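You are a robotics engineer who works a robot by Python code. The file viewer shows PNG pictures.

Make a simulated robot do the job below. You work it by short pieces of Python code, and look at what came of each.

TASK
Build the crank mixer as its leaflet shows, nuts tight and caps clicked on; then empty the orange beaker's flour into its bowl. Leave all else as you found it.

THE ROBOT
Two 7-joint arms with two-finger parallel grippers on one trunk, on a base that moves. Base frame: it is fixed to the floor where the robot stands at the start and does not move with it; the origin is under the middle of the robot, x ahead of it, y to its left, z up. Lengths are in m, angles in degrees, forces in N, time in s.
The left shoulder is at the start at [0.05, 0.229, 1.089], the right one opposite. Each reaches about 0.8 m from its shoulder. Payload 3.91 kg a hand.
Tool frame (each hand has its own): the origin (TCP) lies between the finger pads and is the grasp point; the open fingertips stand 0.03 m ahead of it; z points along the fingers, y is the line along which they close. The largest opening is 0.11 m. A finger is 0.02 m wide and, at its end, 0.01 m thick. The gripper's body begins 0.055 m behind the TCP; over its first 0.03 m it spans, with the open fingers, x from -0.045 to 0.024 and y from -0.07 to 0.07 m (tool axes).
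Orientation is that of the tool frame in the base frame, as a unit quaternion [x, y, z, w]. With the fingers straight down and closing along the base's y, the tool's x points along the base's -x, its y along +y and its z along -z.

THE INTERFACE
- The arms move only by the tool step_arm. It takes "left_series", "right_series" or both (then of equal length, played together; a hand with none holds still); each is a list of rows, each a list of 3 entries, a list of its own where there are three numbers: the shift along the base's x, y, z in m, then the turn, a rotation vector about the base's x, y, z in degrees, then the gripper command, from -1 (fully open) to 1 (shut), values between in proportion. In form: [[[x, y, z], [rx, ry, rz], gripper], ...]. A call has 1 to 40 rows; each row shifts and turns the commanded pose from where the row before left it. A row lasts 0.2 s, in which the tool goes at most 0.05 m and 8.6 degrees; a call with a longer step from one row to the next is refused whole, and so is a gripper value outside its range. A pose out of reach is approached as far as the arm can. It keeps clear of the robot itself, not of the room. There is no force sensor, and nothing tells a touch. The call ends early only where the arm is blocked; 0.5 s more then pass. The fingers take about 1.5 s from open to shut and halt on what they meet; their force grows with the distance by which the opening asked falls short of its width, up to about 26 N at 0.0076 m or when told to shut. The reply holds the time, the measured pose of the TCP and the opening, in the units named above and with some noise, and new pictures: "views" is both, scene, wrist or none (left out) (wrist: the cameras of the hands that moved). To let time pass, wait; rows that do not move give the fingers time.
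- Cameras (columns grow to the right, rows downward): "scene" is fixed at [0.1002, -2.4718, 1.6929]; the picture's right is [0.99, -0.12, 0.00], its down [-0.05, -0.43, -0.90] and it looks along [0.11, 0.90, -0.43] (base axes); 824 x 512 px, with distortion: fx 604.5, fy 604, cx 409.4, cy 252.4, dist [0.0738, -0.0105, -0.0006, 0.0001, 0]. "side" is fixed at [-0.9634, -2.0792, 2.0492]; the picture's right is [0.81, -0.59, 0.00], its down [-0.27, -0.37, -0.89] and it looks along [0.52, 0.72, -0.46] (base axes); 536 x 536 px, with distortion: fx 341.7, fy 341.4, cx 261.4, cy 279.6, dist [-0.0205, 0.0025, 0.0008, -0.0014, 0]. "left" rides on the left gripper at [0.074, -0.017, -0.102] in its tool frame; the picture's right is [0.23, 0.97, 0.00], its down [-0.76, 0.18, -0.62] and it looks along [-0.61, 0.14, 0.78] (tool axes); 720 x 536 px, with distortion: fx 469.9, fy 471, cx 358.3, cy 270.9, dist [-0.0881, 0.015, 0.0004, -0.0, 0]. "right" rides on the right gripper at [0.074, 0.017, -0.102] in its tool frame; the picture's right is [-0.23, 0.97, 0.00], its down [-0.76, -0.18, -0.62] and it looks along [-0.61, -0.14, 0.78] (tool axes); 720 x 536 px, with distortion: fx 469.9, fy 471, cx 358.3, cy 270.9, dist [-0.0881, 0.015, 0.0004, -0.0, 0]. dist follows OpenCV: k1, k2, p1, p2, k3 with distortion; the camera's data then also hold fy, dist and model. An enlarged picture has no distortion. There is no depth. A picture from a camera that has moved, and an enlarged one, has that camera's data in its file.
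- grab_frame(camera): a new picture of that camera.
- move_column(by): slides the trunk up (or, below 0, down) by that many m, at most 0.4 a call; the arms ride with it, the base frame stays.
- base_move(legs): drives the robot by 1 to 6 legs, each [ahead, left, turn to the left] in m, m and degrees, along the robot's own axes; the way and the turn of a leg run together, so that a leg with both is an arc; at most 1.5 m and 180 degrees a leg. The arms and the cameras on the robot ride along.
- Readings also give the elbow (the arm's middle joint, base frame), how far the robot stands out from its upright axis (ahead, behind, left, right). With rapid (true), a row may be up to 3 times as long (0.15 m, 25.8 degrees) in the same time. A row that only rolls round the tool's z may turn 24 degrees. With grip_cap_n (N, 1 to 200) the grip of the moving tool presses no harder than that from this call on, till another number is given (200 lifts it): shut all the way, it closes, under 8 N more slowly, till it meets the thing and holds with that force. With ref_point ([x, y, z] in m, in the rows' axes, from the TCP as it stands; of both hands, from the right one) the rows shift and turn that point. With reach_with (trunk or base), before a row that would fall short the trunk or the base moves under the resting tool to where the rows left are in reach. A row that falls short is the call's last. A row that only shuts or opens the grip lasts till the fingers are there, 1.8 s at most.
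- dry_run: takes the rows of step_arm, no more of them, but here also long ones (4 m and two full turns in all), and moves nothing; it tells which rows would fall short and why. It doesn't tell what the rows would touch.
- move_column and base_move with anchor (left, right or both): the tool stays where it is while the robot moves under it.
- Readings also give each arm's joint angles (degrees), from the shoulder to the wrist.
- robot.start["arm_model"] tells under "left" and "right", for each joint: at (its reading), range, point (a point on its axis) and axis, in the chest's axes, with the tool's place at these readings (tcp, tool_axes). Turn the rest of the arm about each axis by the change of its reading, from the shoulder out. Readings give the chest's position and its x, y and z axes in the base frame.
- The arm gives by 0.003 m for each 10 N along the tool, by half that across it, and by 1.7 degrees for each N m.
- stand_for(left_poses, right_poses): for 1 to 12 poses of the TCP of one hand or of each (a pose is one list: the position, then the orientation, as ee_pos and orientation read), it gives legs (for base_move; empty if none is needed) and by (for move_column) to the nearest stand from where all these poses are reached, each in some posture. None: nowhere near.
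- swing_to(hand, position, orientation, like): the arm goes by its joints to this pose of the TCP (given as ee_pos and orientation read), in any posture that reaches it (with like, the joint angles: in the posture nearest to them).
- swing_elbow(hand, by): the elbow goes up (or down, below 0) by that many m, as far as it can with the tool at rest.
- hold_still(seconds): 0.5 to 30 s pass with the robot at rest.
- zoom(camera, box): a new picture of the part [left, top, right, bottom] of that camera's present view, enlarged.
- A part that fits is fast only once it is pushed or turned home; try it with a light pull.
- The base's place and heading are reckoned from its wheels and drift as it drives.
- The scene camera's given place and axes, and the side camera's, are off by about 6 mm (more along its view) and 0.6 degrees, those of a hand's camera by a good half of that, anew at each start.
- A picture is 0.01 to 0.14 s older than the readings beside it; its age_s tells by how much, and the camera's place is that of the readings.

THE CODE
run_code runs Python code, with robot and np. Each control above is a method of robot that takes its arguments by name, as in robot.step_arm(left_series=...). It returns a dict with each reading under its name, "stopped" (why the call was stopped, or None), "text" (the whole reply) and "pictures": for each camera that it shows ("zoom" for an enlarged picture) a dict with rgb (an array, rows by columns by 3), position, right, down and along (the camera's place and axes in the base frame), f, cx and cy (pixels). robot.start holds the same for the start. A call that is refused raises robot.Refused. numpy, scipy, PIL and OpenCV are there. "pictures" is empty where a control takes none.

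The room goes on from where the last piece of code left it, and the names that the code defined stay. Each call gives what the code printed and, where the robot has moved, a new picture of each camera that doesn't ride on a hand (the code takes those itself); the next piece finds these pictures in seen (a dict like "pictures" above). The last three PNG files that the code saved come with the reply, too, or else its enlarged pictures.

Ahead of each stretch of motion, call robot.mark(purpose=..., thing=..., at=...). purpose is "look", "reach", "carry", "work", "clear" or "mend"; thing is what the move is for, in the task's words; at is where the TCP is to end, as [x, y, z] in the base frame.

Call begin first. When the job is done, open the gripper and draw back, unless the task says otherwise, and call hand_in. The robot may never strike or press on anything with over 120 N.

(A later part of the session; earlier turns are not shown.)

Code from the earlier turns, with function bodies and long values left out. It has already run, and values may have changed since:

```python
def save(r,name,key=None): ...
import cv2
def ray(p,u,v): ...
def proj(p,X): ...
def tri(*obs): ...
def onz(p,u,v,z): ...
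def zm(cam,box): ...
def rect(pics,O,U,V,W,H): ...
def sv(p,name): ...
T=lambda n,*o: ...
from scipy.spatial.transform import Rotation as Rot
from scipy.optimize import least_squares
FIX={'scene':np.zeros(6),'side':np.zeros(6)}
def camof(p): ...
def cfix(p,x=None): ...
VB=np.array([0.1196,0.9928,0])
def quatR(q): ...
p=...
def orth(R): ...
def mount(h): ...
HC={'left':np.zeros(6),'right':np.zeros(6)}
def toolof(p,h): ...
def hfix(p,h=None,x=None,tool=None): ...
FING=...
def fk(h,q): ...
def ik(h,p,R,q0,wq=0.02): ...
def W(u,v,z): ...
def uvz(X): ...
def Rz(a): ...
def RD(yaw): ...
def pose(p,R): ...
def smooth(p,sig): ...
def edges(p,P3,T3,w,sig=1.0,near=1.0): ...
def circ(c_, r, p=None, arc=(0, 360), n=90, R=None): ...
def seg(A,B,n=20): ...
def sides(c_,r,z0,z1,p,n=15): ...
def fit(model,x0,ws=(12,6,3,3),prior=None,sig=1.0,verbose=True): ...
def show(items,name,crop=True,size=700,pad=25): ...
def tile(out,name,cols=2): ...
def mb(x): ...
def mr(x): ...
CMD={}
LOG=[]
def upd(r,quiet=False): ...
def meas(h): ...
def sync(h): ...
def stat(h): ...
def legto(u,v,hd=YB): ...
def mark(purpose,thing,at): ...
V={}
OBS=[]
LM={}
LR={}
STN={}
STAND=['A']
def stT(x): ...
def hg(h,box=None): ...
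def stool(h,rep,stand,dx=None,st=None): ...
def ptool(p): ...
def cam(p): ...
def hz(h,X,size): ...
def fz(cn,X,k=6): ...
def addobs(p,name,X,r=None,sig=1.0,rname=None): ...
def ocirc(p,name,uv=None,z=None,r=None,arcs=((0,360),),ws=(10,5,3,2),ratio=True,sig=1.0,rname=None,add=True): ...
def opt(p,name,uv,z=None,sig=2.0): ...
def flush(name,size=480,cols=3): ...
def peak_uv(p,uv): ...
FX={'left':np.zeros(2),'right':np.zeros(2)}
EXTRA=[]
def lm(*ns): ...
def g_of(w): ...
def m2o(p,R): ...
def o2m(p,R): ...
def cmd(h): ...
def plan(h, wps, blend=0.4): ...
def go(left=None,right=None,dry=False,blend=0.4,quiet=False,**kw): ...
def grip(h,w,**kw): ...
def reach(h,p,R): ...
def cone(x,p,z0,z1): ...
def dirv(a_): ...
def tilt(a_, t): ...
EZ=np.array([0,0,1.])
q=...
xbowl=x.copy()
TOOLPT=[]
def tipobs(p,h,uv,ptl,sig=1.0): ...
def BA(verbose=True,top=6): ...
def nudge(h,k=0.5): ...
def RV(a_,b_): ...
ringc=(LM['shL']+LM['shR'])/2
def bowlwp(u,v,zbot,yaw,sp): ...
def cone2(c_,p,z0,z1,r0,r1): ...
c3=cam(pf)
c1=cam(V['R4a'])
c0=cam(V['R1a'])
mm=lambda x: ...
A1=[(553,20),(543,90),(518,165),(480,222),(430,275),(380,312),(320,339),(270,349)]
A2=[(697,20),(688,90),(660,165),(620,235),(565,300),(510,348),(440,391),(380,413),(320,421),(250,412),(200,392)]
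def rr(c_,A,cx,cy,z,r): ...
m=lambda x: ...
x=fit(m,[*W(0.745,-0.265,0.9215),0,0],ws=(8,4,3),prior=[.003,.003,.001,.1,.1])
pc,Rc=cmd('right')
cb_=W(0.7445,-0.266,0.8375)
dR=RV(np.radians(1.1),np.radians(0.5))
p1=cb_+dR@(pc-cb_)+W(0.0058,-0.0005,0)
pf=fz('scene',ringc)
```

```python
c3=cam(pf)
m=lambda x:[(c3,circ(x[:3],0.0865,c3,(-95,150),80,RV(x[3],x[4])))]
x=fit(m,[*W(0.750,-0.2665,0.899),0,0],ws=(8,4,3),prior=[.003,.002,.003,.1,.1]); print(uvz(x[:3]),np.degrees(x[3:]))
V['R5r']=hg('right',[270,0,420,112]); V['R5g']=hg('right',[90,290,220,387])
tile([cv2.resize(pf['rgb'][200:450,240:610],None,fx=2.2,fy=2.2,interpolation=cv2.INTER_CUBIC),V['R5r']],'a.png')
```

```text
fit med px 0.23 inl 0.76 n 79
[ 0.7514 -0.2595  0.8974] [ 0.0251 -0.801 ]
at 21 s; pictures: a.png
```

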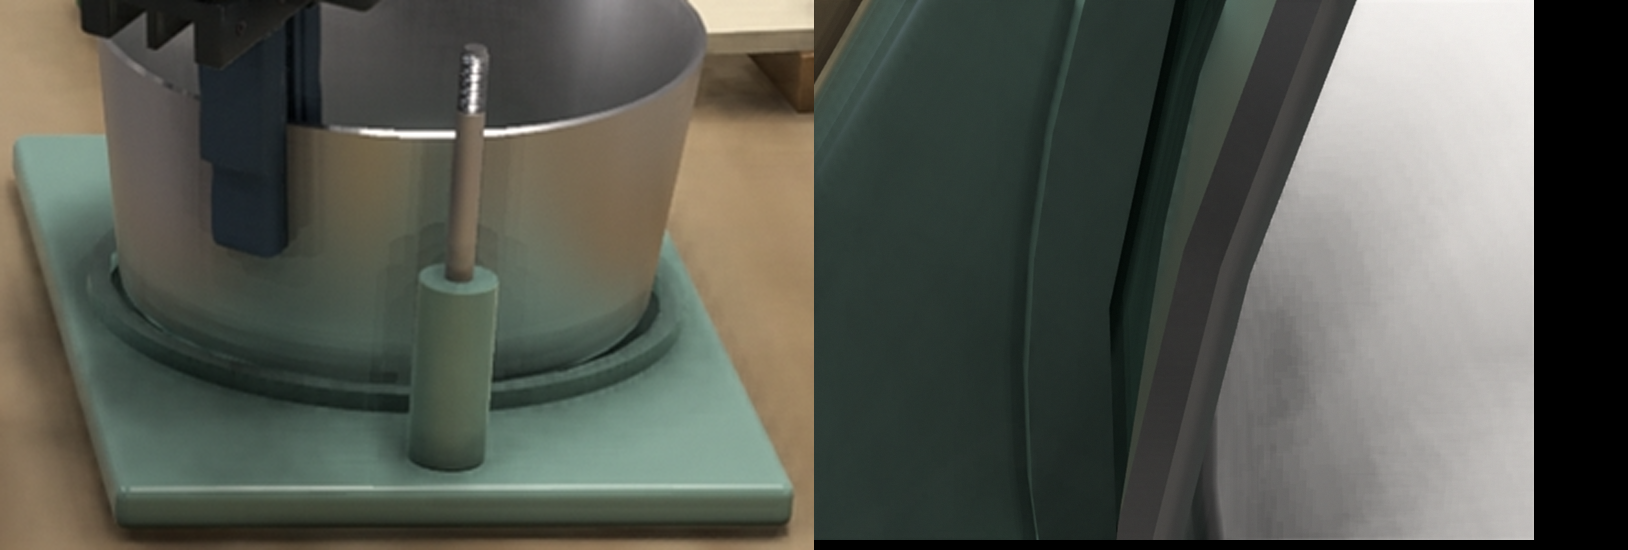

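```python
pc,Rc=cmd('right')
Rpark=tilt(138,15)@RD(138); ppark=W(0.87,-0.50,1.06)
reach('right',ppark,Rpark)
mark('clear','bowl',pc+0.08*EZ)
go(right=[(pc+0.0035*EZ,None,0.028,0.05),(pc-0.075*Rc[:,2],None,0.03,0.15)],blend=0.2)
wr=[(W(0.78,-0.43,1.04),RD(50),0.04),(ppark,Rpark,0.05)]
wl=[(W(0.90,-0.095,1.0),RD(0),0.05),(LM['sp2']+0.06*EZ,RD(0),0.036,0.15)]
go(right=wr,left=wl,dry=True)
```

```text
right [  81.   25.  -69.   94.   97. -102.  -68.] err 0.0 wrist dist 0.446
right t 23.2 uvz [ 0.6962 -0.3445  0.9605] err mm [0.79 0.81 0.26] rot [0.18 0.08 0.06] w 0.0297 q [82.3, -0.6, -94.6, 114.5, 73.7, -84.2, 155.2] chest [ 0.4337 -0.4453  1.1998]
25 rows: every row is in reach
at 23 s; pictures: scene, side
```

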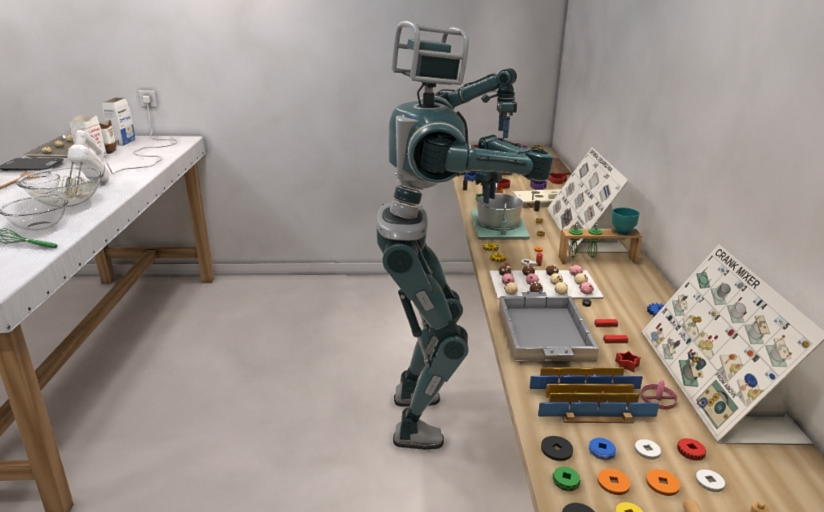

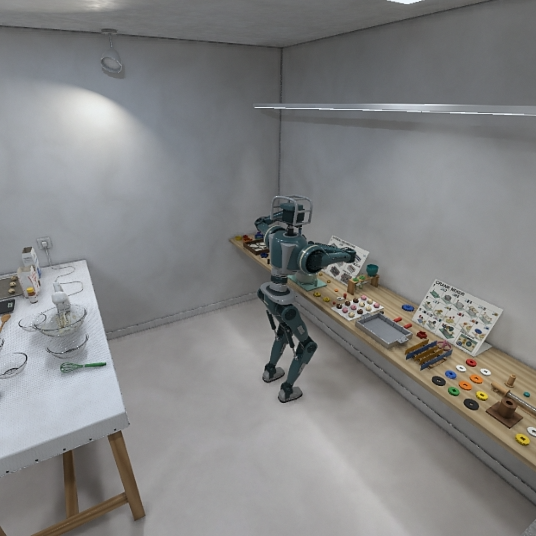

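```python
V['R6']=hg('right'); V['R6g']=hz('right',LM['g1'],0.06); V['R6g2']=hz('right',LM['g2'],0.06)
pc,Rc=cmd('right')
wr=[(pc+0.025*EZ,RD(-25),0.03),(W(0.78,-0.43,1.04),RD(50),0.04),(ppark,Rpark,0.05)]
mark('reach','spacer',LM['sp2']+0.016*EZ)
go(right=wr,left=wl,blend=0.5)
V['R7']=hg('right');V['L1']=hg('left'); tile([V['R6'],V['R6g'],V['R7'],V['L1']],'a.png')
```

```text
left t 29.0 uvz [ 0.9289 -0.1018  0.8999] err mm [-0.5   0.54 -0.1 ] rot [-0.1   0.3   0.03] w 0.0364 q [60.1, 53.5, -65.4, 85.9, 73.0, -88.9, 28.4] chest [ 0.4331 -0.4454  1.1954]
right t 29.0 uvz [ 0.8675 -0.5002  1.0597] err mm [-2.48 -0.18 -0.29] rot [-0.12  0.14 -0.25] w 0.05 q [86.2, 26.6, -76.3, 93.6, 101.6, -97.0, -68.8] chest [ 0.4331 -0.4454  1.1954]
at 29 s; pictures: scene, side, a.png
```

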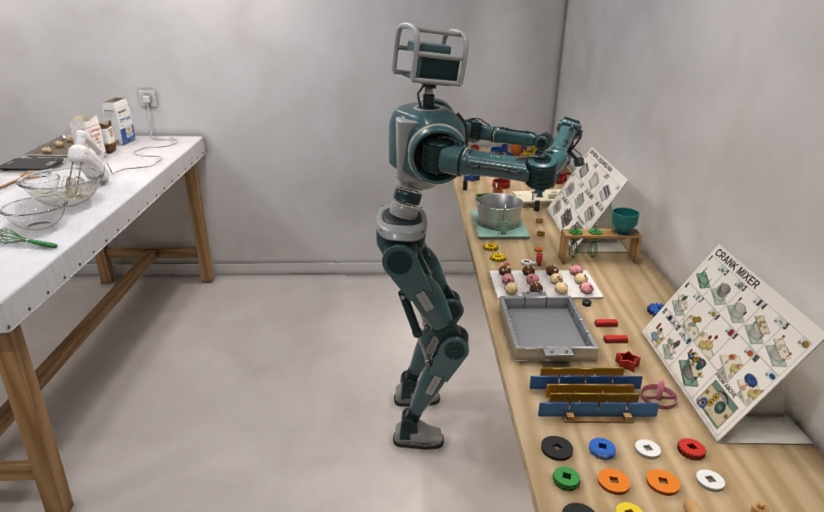

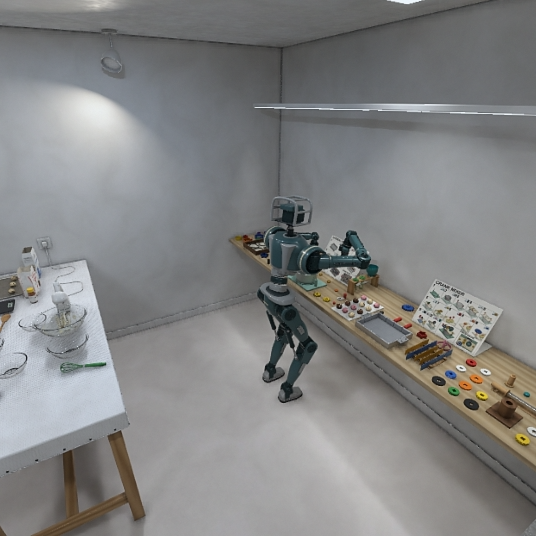

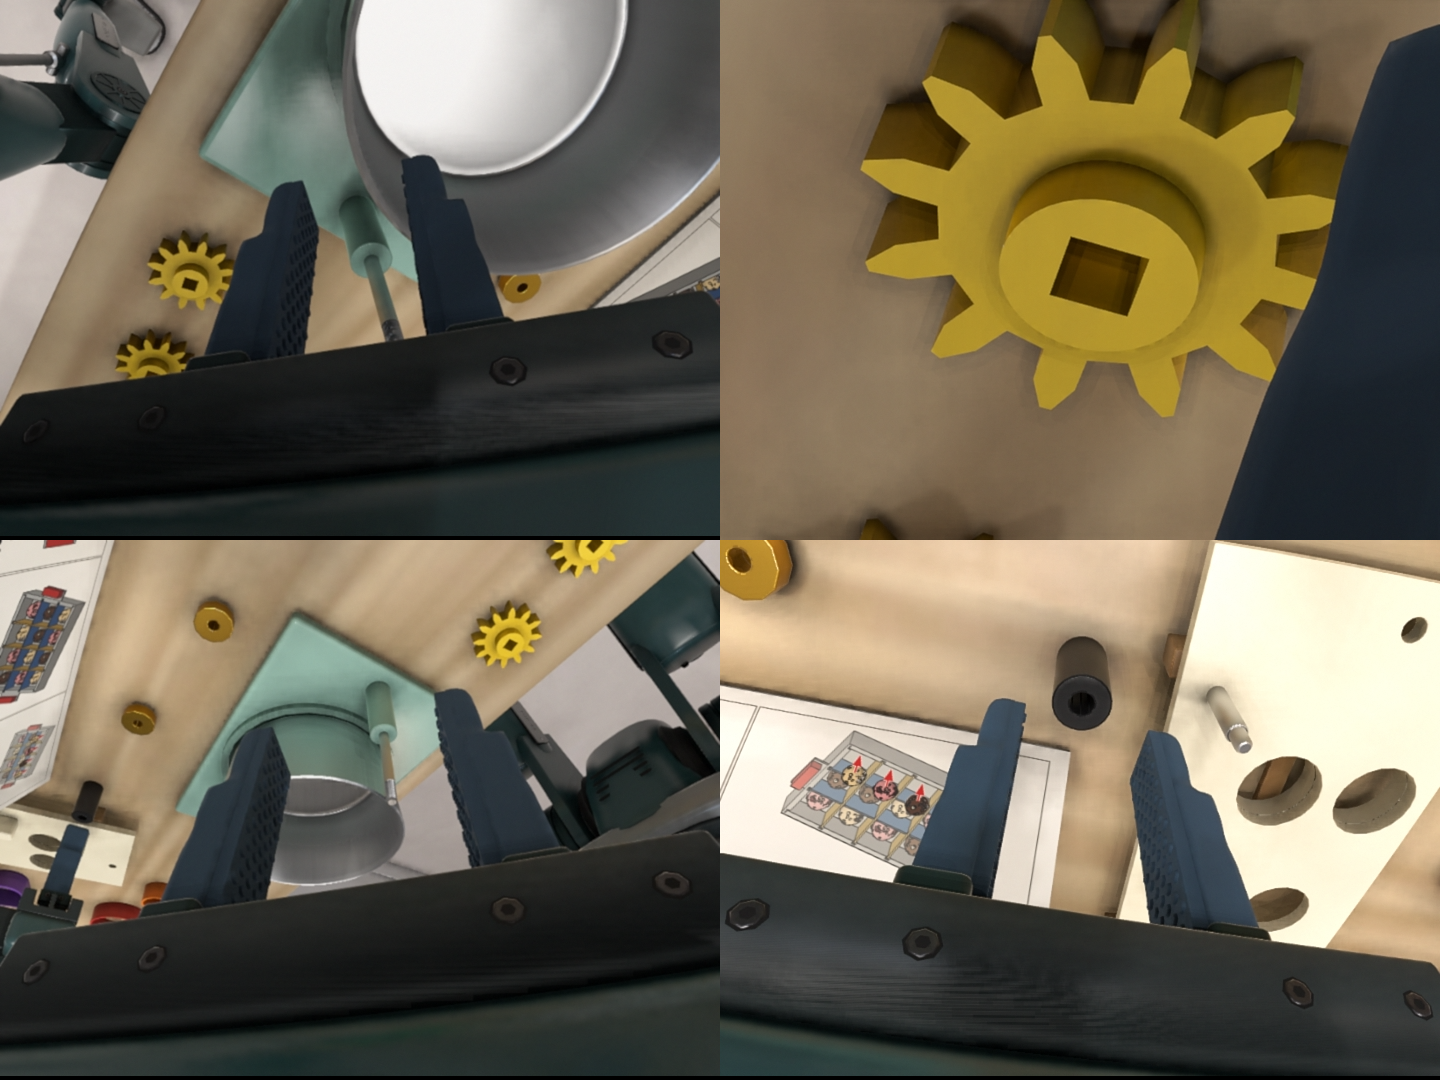

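```python
RN={'g1':'hub','g2':'hub','sp1':'sp','sp2':'sp','shL':'sh','shR':'sh'}
def auto(h,name,size=None,**kw):
    rn=RN.get(name,name); r=kw.pop('r',None) or LR[rn]; p=hz(h,LM[name],size or r*2*1.5); V[h[0]+str(len(LOG))+name]=p
    return ocirc(p,name,r=r,rname=rn,**kw)
ocirc(V['R6g'],'g1',rname='hub',ws=(14,6,3,2))
auto('right','g1',ws=(14,6,3,2)); auto('right','dhL',ws=(14,6,3,2),ratio=False,sig=2)
for n in ('sp2','dhL','dw1','dw2'): auto('left',n,ws=(14,6,3,2))
flush('a.png',360,4)
V['R7n1']=hz('right',LM['nut1'],.03);V['R7n2']=hz('right',LM['nut2'],.03);V['R7p']=hz('right',LM['shR']+0.03*EZ,.07);V['L1p']=hz('left',LM['dpin']-0.015*EZ,.04)
V['L1n']=hz('left',LM['nut1'],.03); V['L1f']=hg('left',[260,140,470,296])
tile([V['R7n1'],V['R7n2'],V['R7p'],V['L1p'],V['L1n'],V['L1f']],'b.png')
```

```text
g1 uvz [ 0.6943 -0.4825  0.8187] r 0.01100 med 0.13 n 90
g1 uvz [ 0.6923 -0.4845  0.8187] r 0.01078 med 0.08 n 61
dhL uvz [0.8728 0.0106 0.8254] r -0.00002 med 0.13 n 90
sp2 uvz [ 0.9295 -0.1016  0.84  ] r 0.01068 med 0.75 n 70
dhL uvz [0.8764 0.0135 0.8254] r 0.00487 med 0.37 n 90
dw1 uvz [ 0.9572 -0.0016  0.8254] r 0.01954 med 0.51 n 90
dw2 uvz [0.9515 0.0467 0.8254] r 0.01956 med 0.44 n 90
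at 29 s; pictures: a.png, b.png
```

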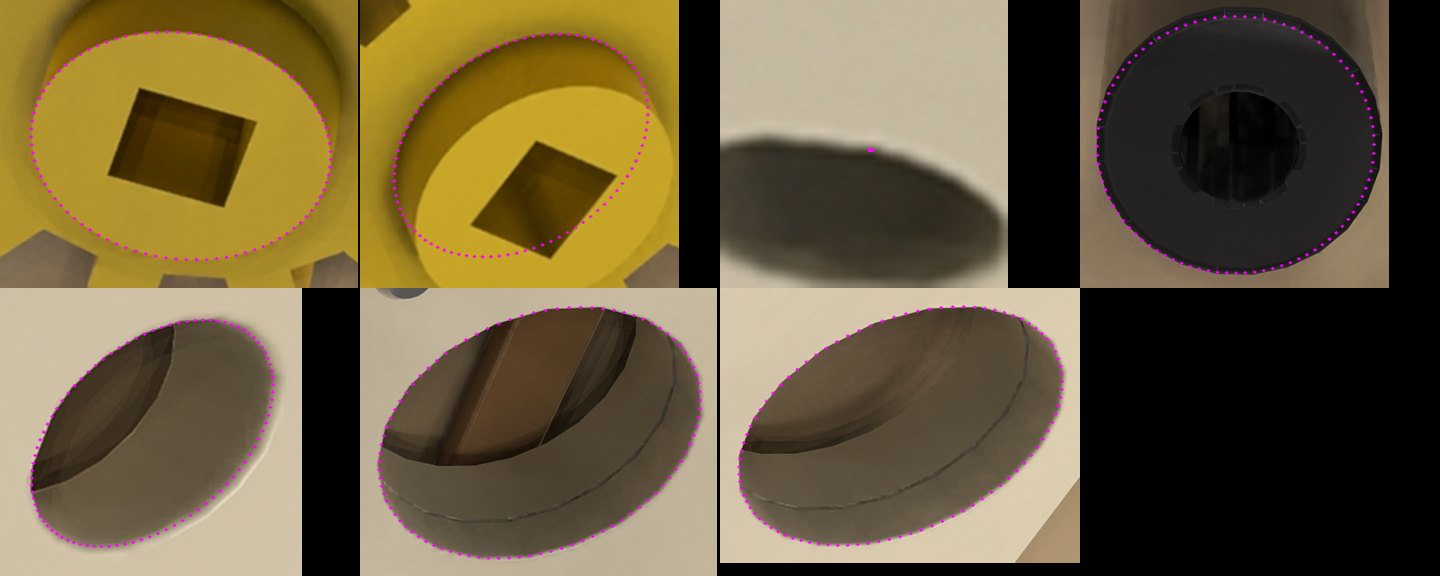

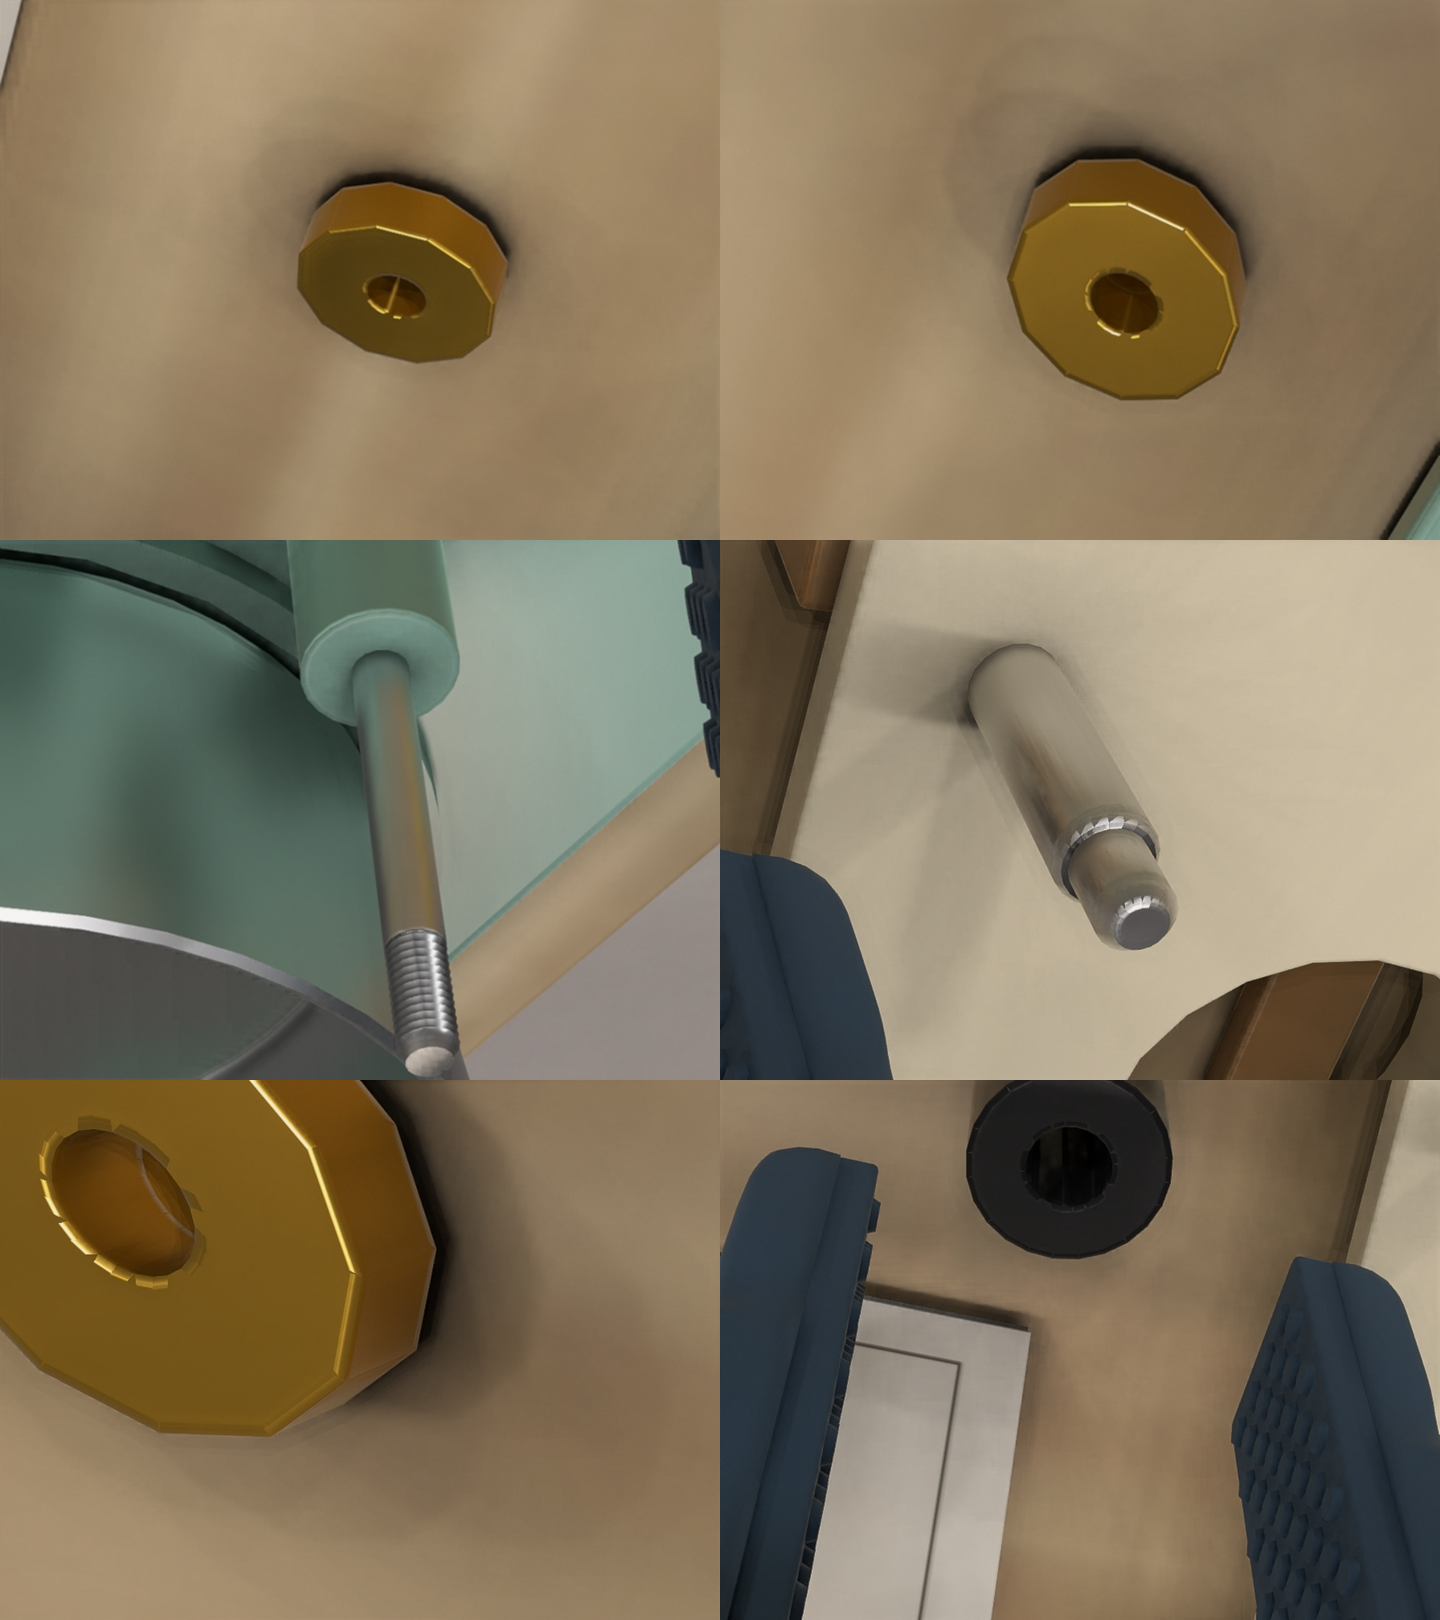

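```python
n_=str(len(LOG))
p=V['R'+n_+'g1']; q=proj(cam(p),LM['g1']); ocirc(p,'g1',uv=(q[0]+18,q[1]+36),rname='hub',ws=(8,4,2))
p=V['R'+n_+'dhL']; q=proj(cam(p),LM['dhL']); LR['dhL']=0.0048; ocirc(p,'dhL',uv=(q[0]+10,q[1]+22),ws=(12,6,3,2),ratio=False,sig=2)
ocirc(V['L'+n_+'sp2'],'sp2',rname='sp',arcs=((65,295),),ws=(14,6,3,2))
ocirc(V['L0sp2'],'sp2',rname='sp',arcs=((75,285),),ws=(8,3,2));ocirc(V['R0sp2'],'sp2',rname='sp',arcs=((80,280),),ws=(8,3,2))
ocirc(V['R7p'],'shR',uv=(380,128),r=0.011,arcs=((-160,160),),ws=(6,3,2),rname='sh')
opt(V['R7n1'],'nut1',(395,296));opt(V['R7n2'],'nut2',(404,302));opt(V['R7p'],'postR',(429,519));opt(V['L1p'],'dpin',(423,387));opt(V['L1n'],'nut1',(123,122),sig=3)
FING['left']+=[(V['L1f'],(159,86),(.01,-1),0.036),(V['L1f'],(575,177),(.01,1),0.036),(V['L1f'],(511,348),(-.01,1),0.036)]
FING['right']+=[(V['R1f'],(144,149),(.01,-1),0.04),(V['R1f'],(196,298),(-.01,-1),0.04),(V['R1f'],(531,69),(.01,1),0.04)]
flush('a.png',360,3)
BA(2,12); lm('sp2','shR','postR','g1','nut1','nut2','dhL','dw1','dw2','washer')
for k,v in STN.items(): print(k,np.round(np.degrees(v['dx'][:3]),3),np.round(v['dx'][3:]*1000,2))
```

```text
Traceback (most recent call last):
  File "code34", line 2, in <module>
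    p=V['R'+n_+'g1']; q=proj(cam(p),LM['g1']); ocirc(p,'g1',uv=(q[0]+18,q[1]+36),rname='hub',ws=(8,4,2))
      ~^^^^^^^^^^^^^
KeyError: 'R10g1'
at 29 s; pictures: none, as the robot has not moved
```

```python
p=V['r'+n_+'g1']; q=proj(cam(p),LM['g1']); ocirc(p,'g1',uv=(q[0]+18,q[1]+36),rname='hub',ws=(8,4,2))
p=V['r'+n_+'dhL']; q=proj(cam(p),LM['dhL']); LR['dhL']=0.0048; ocirc(p,'dhL',uv=(q[0]-4,q[1]+10),ws=(10,6,3,2),ratio=False,sig=2)
ocirc(V['l'+n_+'sp2'],'sp2',rname='sp',arcs=((65,295),),ws=(14,6,3,2))
ocirc(V['L0sp2'],'sp2',rname='sp',arcs=((75,285),),ws=(8,3,2));ocirc(V['R0sp2'],'sp2',rname='sp',arcs=((80,280),),ws=(8,3,2))
ocirc(V['R7p'],'shR',uv=(380,128),r=0.011,arcs=((-160,160),),ws=(6,3,2),rname='sh')
opt(V['R7n1'],'nut1',(395,296));opt(V['R7n2'],'nut2',(404,302));opt(V['R7p'],'postR',(429,519));opt(V['L1p'],'dpin',(423,387));opt(V['L1n'],'nut1',(123,122),sig=3)
FING['left']+=[(V['L1f'],(159,86),(.01,-1),0.036),(V['L1f'],(575,177),(.01,1),0.036),(V['L1f'],(511,348),(-.01,1),0.036)]
FING['right']+=[(V['R1f'],(144,149),(.01,-1),0.04),(V['R1f'],(196,298),(-.01,-1),0.04),(V['R1f'],(531,69),(.01,1),0.04)]
flush('a.png',360,3)
BA(2,12); lm('sp2','shR','postR','g1','nut1','nut2','dhL','dw1','dw2','washer')
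def stns(n=99):
    for k,v in list(STN.items())[-n:]: print(k,np.round(uvz(np.degrees(v['dx'][:3])),3),np.round(uvz(v['dx'][3:])*1000,2))
stns(); print(LR,FX)
```

```text
g1 uvz [ 0.6865 -0.4822  0.8187] r 0.01105 med 0.12 n 90
dhL uvz [0.8727 0.015  0.8254] r 0.00465 med 0.12 n 50
sp2 uvz [ 0.9296 -0.1016  0.84  ] r 0.01069 med 0.73 n 48
sp2 uvz [ 0.9292 -0.1023  0.84  ] r 0.01097 med 0.11 n 52
sp2 uvz [ 0.9293 -0.1026  0.84  ] r 0.01090 med 0.16 n 50
shR uvz [ 0.7457 -0.3835  0.8682] r 0.01119 med 0.41 n 78
worst [(1.7, (('left', 2), 'sp2')), (1.4, (('side', 0), 'sp2')), (1.4, (('scene', 0), 'sp2')), (1.2, ('stn', ('right', 10))), (1.2, (('right', 10), 'dhL')), (1.0, ('stn', ('right', 2))), (1.0, ('stn', ('right', 9))), (0.9, (('right', 3), 'tip')), (0.8, (('left', 10), 'sp2')), (0.8, (('right', 2), 'nut1')), (0.8, (('right', 10), 'g1')), (0.8, (('right', 2), 'sp2'))]
left [-3.6   0.78 -4.84 -0.88 -1.64  3.81] sd [2.13 1.98 1.47 0.42 0.34 0.52]
right [-1.77 -2.82 -5.37 -1.14  1.31 -0.66] sd [1.76 1.51 1.31 0.44 0.28 0.54]
sp2 [ 0.9301 -0.102   0.8391] sd [0.51 0.37 0.83] 
shR [ 0.7499 -0.385   0.8698] sd [0.56 0.76 0.96] 
postR [ 0.7491 -0.3845  0.9368] sd [0.65 0.89 0.9 ] 
g1 [ 0.6917 -0.4826  0.8203] sd [0.4  0.49 0.62] 
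nut1 [ 0.9127 -0.2367  0.8136] sd [0.43 0.46 0.65] 
nut2 [ 0.8921 -0.3665  0.8136] sd [0.39 0.45 0.66] 
dhL [0.8759 0.0123 0.8271] sd [0.51 0.5  0.78] r 0.00484
dw1 [ 0.9565 -0.0025  0.827 ] sd [0.61 0.48 0.79] r 0.01949
dw2 [0.9508 0.0456 0.827 ] sd [0.65 0.57 0.82] r 0.01950
washer [ 0.8584 -0.4977  0.8077] sd [0.53 0.62 1.  ] r 0.01388
('left', 2) [ 0.054 -0.01   0.02 ] [0.04 0.2  0.03]
('right', 2) [ 0.154 -0.129  0.027] [0.36 0.38 0.25]
('right', 3) [ 0.002  0.005 -0.002] [-0.23  0.06 -0.05]
('right', 7) [-0.069  0.019 -0.028] [-0.18 -0.28  0.25]
('right', 9) [-0.054  0.103 -0.1  ] [-0.67 -0.31  0.04]
('right', 10) [ 0.    -0.189  0.066] [ 0.51  0.35 -0.63]
('left', 10) [-0.063 -0.042  0.016] [ 0.17 -0.38  0.08]
{'dhL': np.float64(0.004840062718277976), 'dw1': np.float64(0.019486683577527128), 'dw2': np.float64(0.01949939868827818), 'dhop': np.float64(0.019440115291218748), 'dhR': np.float64(0.0047850449219014254), 'sp': np.float64(0.01085922549067137), 'washer': np.float64(0.013881515737194575), 'oc': np.float64(0.02287998901894515), 'rc': np.float64(0.040795459671482404), 'hub': np.float64(0.010970511678751911), 'sh': np.float64(0.01108706842779205)} {'left': array([ 0.0009, -0.0243]), 'right': array([ 0.0007, -0.0258])}
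at 29 s; pictures: a.png
```

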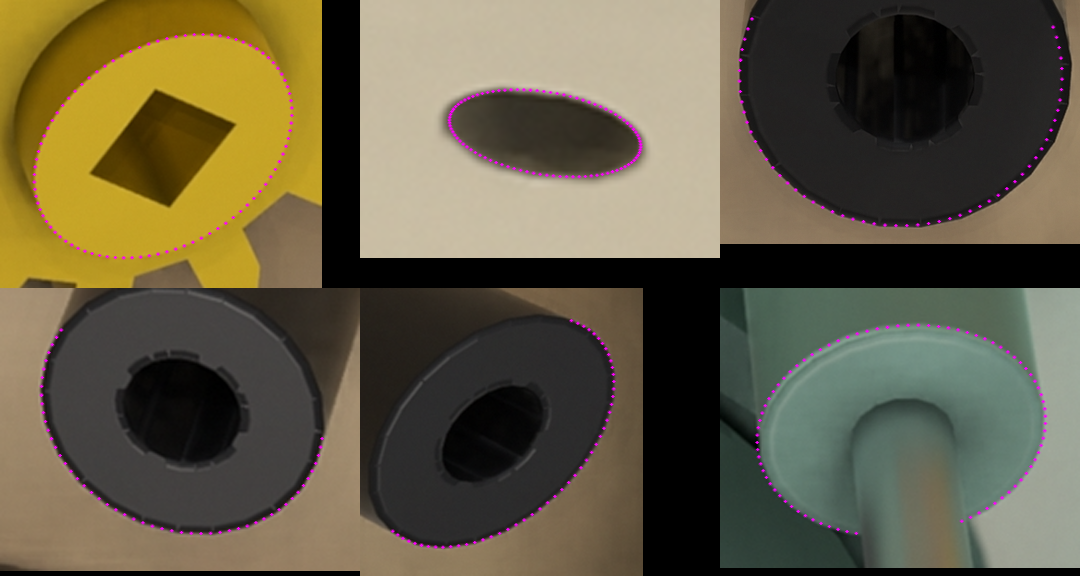

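```python
X,r_=ocirc(V['l'+n_+'sp2'],'sp2',r=0.0111,rname='sp',arcs=((65,295),),ws=(5,3,2)); flush('a.png')
OBS[:]=[o for o in OBS if not(o['name']=='sp2' and o['key'][0] in FIX)]
BA(1); lm('sp2'); print(LR['sp'])
def inhand(p,X):
    pt,Rt=ptool(p); return Rt.T@(X-pt)
print('spacer in tool frame',inhand(V['L1'],LM['sp2']))
pt,Rt=ptool(V['L1']); pc,Rc=cmd('left')
tgt=LM['sp2']+0.0165*EZ
go(left=[(tgt,RD(0),0.034,0.08)])
V['L2']=hg('left'); X,r_=auto('left','sp2',arcs=((65,295),),ws=(14,6,3,2)); print(inhand(V['L2'],X)); flush('a.png')
```

```text
sp2 uvz [ 0.9299 -0.1017  0.8391] r 0.01115 med 0.35 n 57
worst [(1.3, ('stn', ('right', 10))), (1.1, ('stn', ('right', 2))), (1.0, ('stn', ('right', 9))), (1.0, (('right', 10), 'dhL')), (0.8, (('right', 10), 'g1')), (0.8, (('right', 3), 'tip'))]
sp2 [ 0.9291 -0.1018  0.8408] sd [0.51 0.37 0.83] 
0.010975447959194402
spacer in tool frame [-0.0002  0.0004  0.059 ]
left t 30.3 uvz [ 0.9293 -0.1032  0.8571] err mm [ 0.26 -1.39 -0.23] rot [-0.14  0.29  0.14] w 0.0345 q [56.3, 51.5, -66.4, 82.1, 70.7, -83.8, 27.0] chest [ 0.4332 -0.4454  1.1954]
sp2 uvz [ 0.9287 -0.103   0.8408] r 0.01099 med 0.32 n 57
[0.0006 0.0003 0.0163]
at 30 s; pictures: scene, side, a.png
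```

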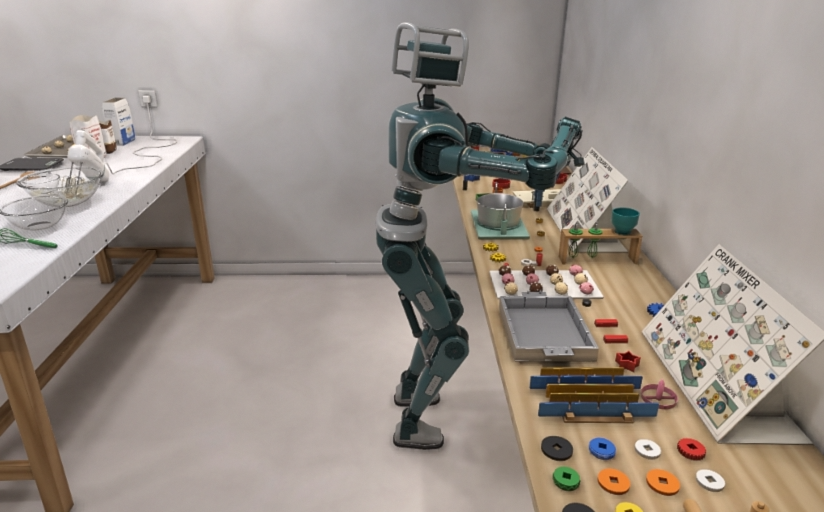

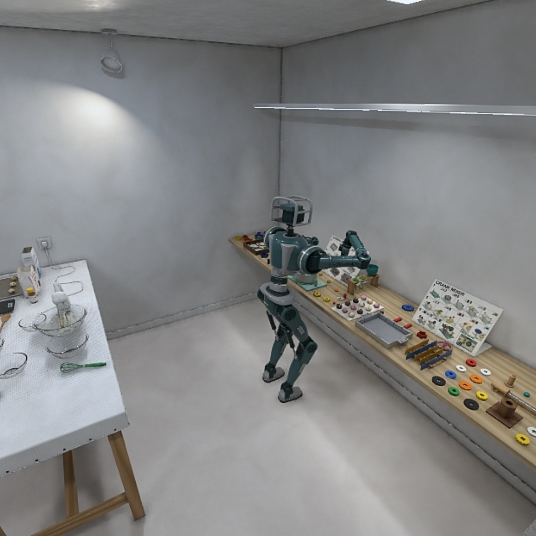

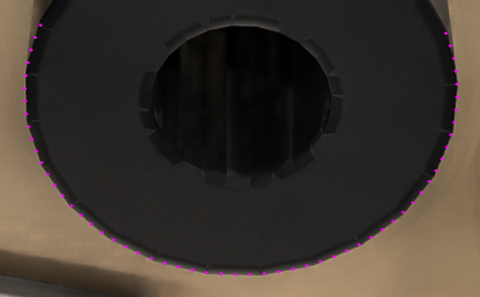

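```python
ERR={('right',3):((0.03,-0.74,0.13),(0.13,0.13,0.04)),('right',7):((0.4,0.65,-0.77),(-0.32,0.05,0.06)),('right',9):((0.79,0.81,0.26),(0.18,0.08,0.06)),('right',10):((-2.48,-0.18,-0.29),(-0.12,0.14,-0.25)),('left',10):((-0.5,0.54,-0.1),(-0.1,0.3,0.03)),('left',11):((0.26,-1.39,-0.23),(-0.14,0.29,0.14))}
for n in ('dw1','dhL'): 
    try: auto('left',n,ws=(20,8,3,2))
    except Exception as e: print(e)
flush('a.png',360)
import copy
bak=copy.deepcopy((HC,FX,FIX,STN,LM,LR))
def restore(b):
    for d,s_ in zip((HC,FX,FIX,STN,LM,LR),copy.deepcopy(b)): d.clear(); d.update(s_)
def chi(): return sum(r*r*(6 if t[0]=='stn' else 2.5) for r,t in BA.rs)
SP,SR=0.001,np.radians(0.15); BA(2); print('meas chi',chi()); stns()
restore(bak)
for k,(e,r_) in ERR.items():
    p,R=STN[k]['rep']; e=np.array(e)/1000; r_=np.radians(r_)
    STN[k]['rep']=(p-W(*e),Rot.from_rotvec(-W(*r_)).as_matrix()@R)
BA(2); print('cmd chi',chi()); stns()
restore(bak)
```

```text
dw1 uvz [ 0.9559 -0.0037  0.8269] r 0.01944 med 0.50 n 88
dhL uvz [0.8761 0.0122 0.8269] r 0.00483 med nan n 0
worst [(1.0, (('left', 11), 'dw1')), (1.0, ('stn', ('left', 11))), (1.0, (('left', 11), 'dhL')), (0.9, (('left', 10), 'dhL')), (0.8, ('stn', ('right', 10))), (0.8, (('left', 10), 'dw1'))]
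left [-4.47  0.1  -5.16 -0.96 -1.5   4.25] sd [2.65 2.47 1.54 0.47 0.41 0.57]
right [-1.45 -0.03 -4.92 -1.    0.89 -0.86] sd [2.39 2.12 1.51 0.5  0.37 0.61]
meas chi 52.923780591785906
('left', 2) [ 0.031  0.058 -0.05 ] [ 0.3   0.09 -0.24]
('right', 2) [ 0.082 -0.071  0.064] [0.42 0.16 1.  ]
('right', 3) [ 0.004  0.006 -0.003] [-0.95  0.28 -0.2 ]
('right', 7) [-0.044  0.019 -0.029] [-0.51 -0.52  0.43]
('right', 9) [-0.041  0.069 -0.067] [-1.25 -0.7   0.03]
('right', 10) [ 0.038 -0.135  0.049] [ 1.18  0.9  -0.97]
('left', 10) [0.026 0.118 0.007] [ 0.36 -0.79 -0.14]
('left', 11) [-0.086 -0.317  0.129] [ 0.43  0.62 -0.01]
worst [(1.1, ('stn', ('left', 11))), (1.0, (('left', 11), 'dhL')), (0.9, (('left', 10), 'dhL')), (0.9, (('left', 11), 'dw1')), (0.8, (('left', 10), 'dw1')), (0.7, (('side', 0), 'c4'))]
left [-3.6   1.1  -5.42 -1.08 -1.63  4.17] sd [2.64 2.47 1.54 0.47 0.41 0.57]
right [-2.18  1.61 -3.77 -0.9   0.63 -0.71] sd [2.39 2.12 1.51 0.5  0.37 0.61]
cmd chi 45.421124106950536
('left', 2) [ 0.086 -0.005 -0.075] [ 0.44  0.09 -0.14]
('right', 2) [ 0.05  -0.07   0.114] [0.41 0.14 0.93]
('right', 3) [ 0.002  0.004 -0.003] [-0.7   0.14 -0.26]
('right', 7) [-0.052  0.005 -0.007] [-0.13 -0.51  0.57]
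('right', 9) [ 0.008  0.039 -0.039] [-0.71  0.06 -0.09]
('right', 10) [-0.036 -0.018 -0.074] [ 0.2   0.35 -0.76]
('left', 10) [0.009 0.172 0.016] [-0.23  0.11 -0.16]
('left', 11) [-0.139 -0.28   0.22 ] [ 0.7  -0.33 -0.12]
at 30 s; pictures: a.png
```

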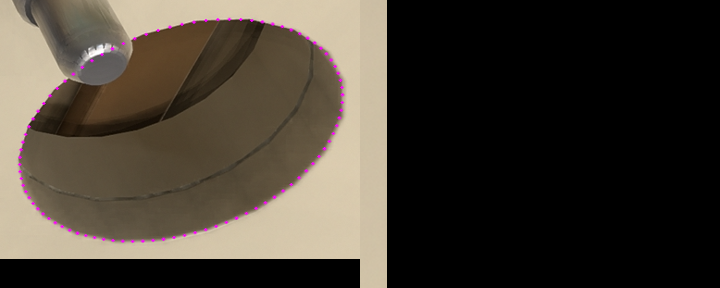

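```python
OBS[:]=[o for o in OBS if not(o['name']=='dhL' and o['key']==('left',11))]
SP,SR=0.001,np.radians(0.15); BA(2); print('meas chi',chi()); stns()
restore(bak)
for k,(e,r_) in ERR.items():
    p,R=STN[k]['rep']; e=np.array(e)/1000; r_=np.radians(r_)
    STN[k]['rep']=(p-W(*e),Rot.from_rotvec(-W(*r_)).as_matrix()@R)
BA(2); print('cmd chi',chi()); stns()
restore(bak)
```

```text
worst [(0.9, ('stn', ('right', 10))), (0.7, (('side', 0), 'c4')), (0.7, ('stn', ('right', 9))), (0.6, ('fing', 'left')), (0.6, (('scene', 0), 'postR')), (0.6, (('side', 0), 'bcap'))]
left [-2.45  0.61 -4.4  -1.23 -1.53  4.1 ] sd [2.71 2.48 1.55 0.48 0.42 0.57]
right [-1.22  0.22 -4.99 -1.02  0.84 -0.87] sd [2.39 2.12 1.51 0.5  0.37 0.61]
meas chi 34.925541900339944
('left', 2) [ 0.005 -0.014  0.003] [ 0.38  0.   -0.14]
('right', 2) [ 0.077 -0.076  0.071] [0.43 0.12 1.02]
('right', 3) [ 0.004  0.005 -0.003] [-0.91  0.28 -0.17]
('right', 7) [-0.045  0.019 -0.03 ] [-0.52 -0.54  0.43]
('right', 9) [-0.042  0.07  -0.067] [-1.26 -0.73  0.04]
('right', 10) [ 0.028 -0.141  0.059] [ 1.22  0.98 -0.98]
('left', 10) [-0.027 -0.056  0.066] [ 0.19 -0.74 -0.22]
('left', 11) [ 0.025 -0.013 -0.034] [ 0.42  0.66 -0.07]
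worst [(0.7, (('side', 0), 'c4')), (0.6, (('side', 0), 'bcap')), (0.6, ('fing', 'left')), (0.6, (('side', 0), 'c3')), (0.6, (('scene', 0), 'c4')), (0.6, ('stn', ('right', 2)))]
left [-1.65  1.53 -4.69 -1.34 -1.65  4.02] sd [2.71 2.48 1.56 0.48 0.42 0.57]
right [-1.97  1.87 -3.84 -0.92  0.59 -0.72] sd [2.39 2.12 1.51 0.5  0.37 0.61]
cmd chi 27.670124050194673
('left', 2) [ 0.06  -0.077 -0.022] [ 0.5   0.   -0.05]
('right', 2) [ 0.045 -0.075  0.12 ] [0.43 0.1  0.95]
('right', 3) [ 0.002  0.003 -0.003] [-0.66  0.14 -0.23]
('right', 7) [-0.053  0.006 -0.007] [-0.14 -0.53  0.57]
('right', 9) [ 0.006  0.04  -0.039] [-0.72  0.03 -0.08]
('right', 10) [-0.045 -0.023 -0.064] [ 0.23  0.44 -0.77]
('left', 10) [-0.042  0.007  0.073] [-0.39  0.15 -0.22]
('left', 11) [-0.032  0.012  0.06 ] [ 0.71 -0.29 -0.2 ]
at 30 s; pictures: none, as the robot has not moved
```

```python
def blendp(m_,c_,k=0.25): return c_[0]+k*(m_[0]-c_[0]),Rot.from_rotvec(k*Rot.from_matrix(m_[1]@c_[1].T).as_rotvec()).as_matrix()@c_[1]
dRl=Rot.from_rotvec(np.radians(W(-0.1,0.27,0.07))).as_matrix()
for k,(e,r_) in ERR.items():
    p,R=STN[k]['rep']; e=np.array(e)/1000; r_=np.radians(r_)
    c_=(p-W(*e),Rot.from_rotvec(-W(*r_)).as_matrix()@R)
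    if k[0]=='left': c_=(c_[0],dRl@c_[1])
    STN[k]['rep']=blendp((p,R),c_)
CMD['left']=(CMD['left'][0],dRl@CMD['left'][1])
SP,SR=0.0005,np.radians(0.08)
def hg(h,box=None):
    p=robot.grab_frame(camera=h)['pictures'][h] if box is None else zm(h,box); p['hand']=h; p['n']=len(LOG); p['stand']=STAND[0]
    m_=toolof(p,h); c_=CMD[h]
    p['rep']=blendp(m_,c_) if np.linalg.norm(m_[0]-c_[0])<0.0035 else m_
    return p
def ptool(p):
    h=p['hand']; s_=STN.get((h,p['n']))
    if s_: return stool(h,s_['rep'],s_['stand'],s_['dx'])
    return stool(h,p.get('rep') or toolof(p,h),p['stand'])
def addobs(p,name,X,r=None,sig=1.0,rname=None):
    c_=cam(p); Rc=np.stack([c_['right'],c_['down'],c_['along']],1); d=Rc.T@(X-c_['position'])
    if 'hand' in p:
        key=(p['hand'],p['n']); STN.setdefault(key,{'rep':p.get('rep') or toolof(p,p['hand']),'stand':p['stand'],'dx':np.zeros(6)})
    else: key=(camof(p),0)
    OBS[:]=[o for o in OBS if not(o['key']==key and o['name']==name)]
    OBS.append(dict(key=key,name=name,d=d/np.linalg.norm(d),ratio=None if r is None else r/np.linalg.norm(d),sig=sig,rname=rname or name))
    LM.setdefault(name,np.array(X))
    if r is not None: LR.setdefault(rname or name,r)
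def tipobs(p,h,uv,ptl,sig=1.0):
    ph=hg(h); key=(h,ph['n']); STN.setdefault(key,{'rep':ph['rep'],'stand':ph['stand'],'dx':np.zeros(6)})
    d=np.array([(uv[0]-p['cx'])/p['f'],(uv[1]-p['cy'])/p['f'],1]); TOOLPT.append(dict(key=key,cam=camof(p),d=d/np.linalg.norm(d),pt=np.array(ptl),sig=sig))
def drop(name,key): OBS[:]=[o for o in OBS if not(o['name']==name and o['key']==key)]
EXTRA.append((('shR','postR'),lambda A,B:(A-B)[:2]/0.0002)); EXTRA.append((('shL','postL'),lambda A,B:(A-B)[:2]/0.0002))
BA(2); lm('shR','postR','shL','postL','sp2')
grip('left',0.0)
V['L3s']=hz('left',LM['sp2'],0.035)
hov=np.r_[LM['postR'][:2],LM['postR'][2]+0.008+0.040+0.0165]
pc,Rc=cmd('left')
wl=[(pc+0.03*EZ,RD(0),None,0.12),(W(0.90,-0.13,0.98),None,None),(hov+0.02*EZ+0.02*VB,None,None),(hov,None,None,0.1)]
mark('carry','spacer',hov-0.075*EZ)
go(left=wl,dry=True)
print(np.linalg.norm(hov-cmd('right')[0]),uvz(hov))
```

```text
worst [(0.9, (('side', 0), 'postR')), (0.8, ('stn', ('right', 10))), (0.8, ('stn', ('right', 2))), (0.7, (('side', 0), 'c4')), (0.7, ('stn', ('right', 9))), (0.7, (('right', 2), 'sp2'))]
left [-3.1   1.75 -4.48 -1.25 -1.72  4.26] sd [2.   1.86 1.43 0.4  0.32 0.51]
right [-2.1   1.08 -4.24 -0.84  0.71 -0.88] sd [1.68 1.44 1.24 0.42 0.27 0.53]
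shR [ 0.7499 -0.3846  0.8692] sd [0.5  0.67 0.87] 
postR [ 0.7499 -0.3846  0.9371] sd [0.51 0.68 0.74] 
shL [ 0.7473 -0.1488  0.8692] sd [1.21 1.97 0.9 ] 
postL [ 0.7473 -0.1488  0.9371] sd [1.21 1.97 0.79] 
sp2 [ 0.9288 -0.102   0.8412] sd [0.47 0.33 0.74] 
left t 31.1 uvz [ 0.9288 -0.1021  0.8564] err mm [-0.25 -0.33 -0.86] rot [ 0.05 -0.08 -0.02] w 0.0197 q [56.2, 51.7, -66.4, 82.4, 70.7, -83.8, 27.1] chest [ 0.4331 -0.4454  1.1954]
14 rows: every row is in reach
0.17647317704761767 [ 0.7499 -0.3846  1.0016]
at 31 s; pictures: scene, side, 192_zoom.png
```

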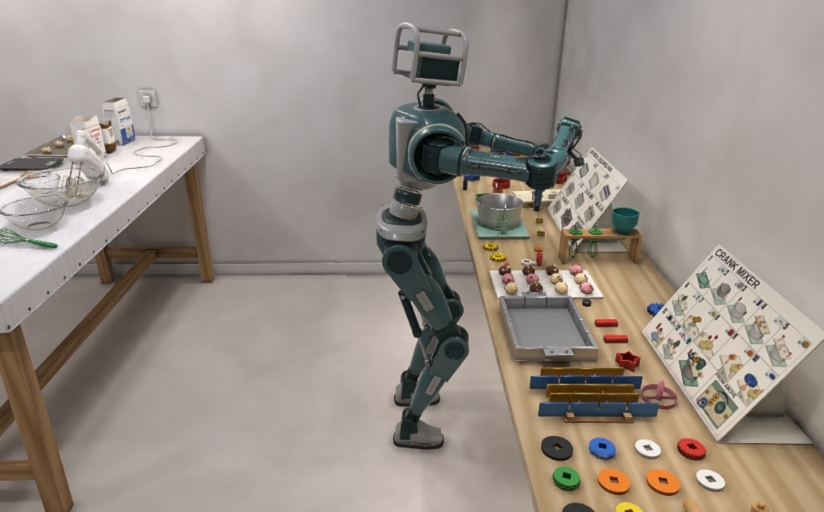

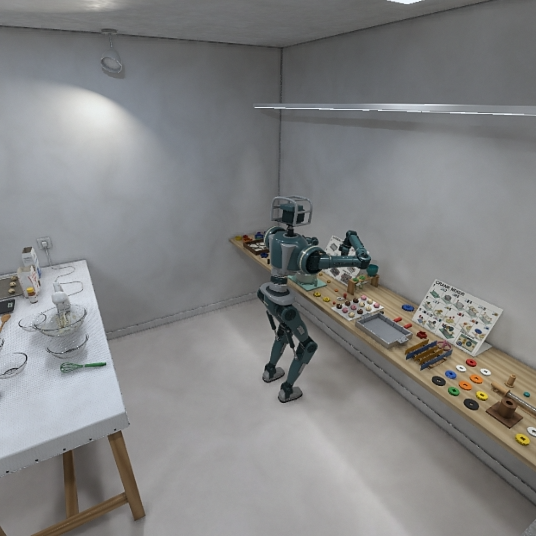

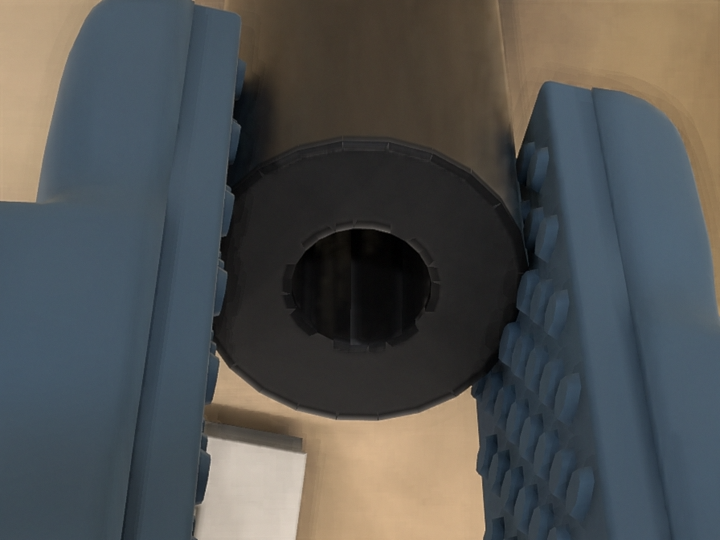

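```python
go(left=wl)
V['L4']=hg('left'); V['L4s']=hz('left',LM['postR']+0.012*EZ,0.075); V['R8s']=hz('right',LM['postR']+0.012*EZ,0.075); pf=fz('scene',LM['postR'])
tile([V['L4'],V['L4s'],V['R8s'],pf],'a.png')
```

```text
left t 34.2 uvz [ 0.7501 -0.3848  1.0003] err mm [ 0.25 -0.16 -1.28] rot [-0.08 -0.2   0.13] w 0.0197 q [79.3, 27.8, -81.2, 125.1, 84.2, -98.4, 95.8] chest [ 0.4345 -0.4446  1.1981]
at 34 s; pictures: scene, side, a.png
```

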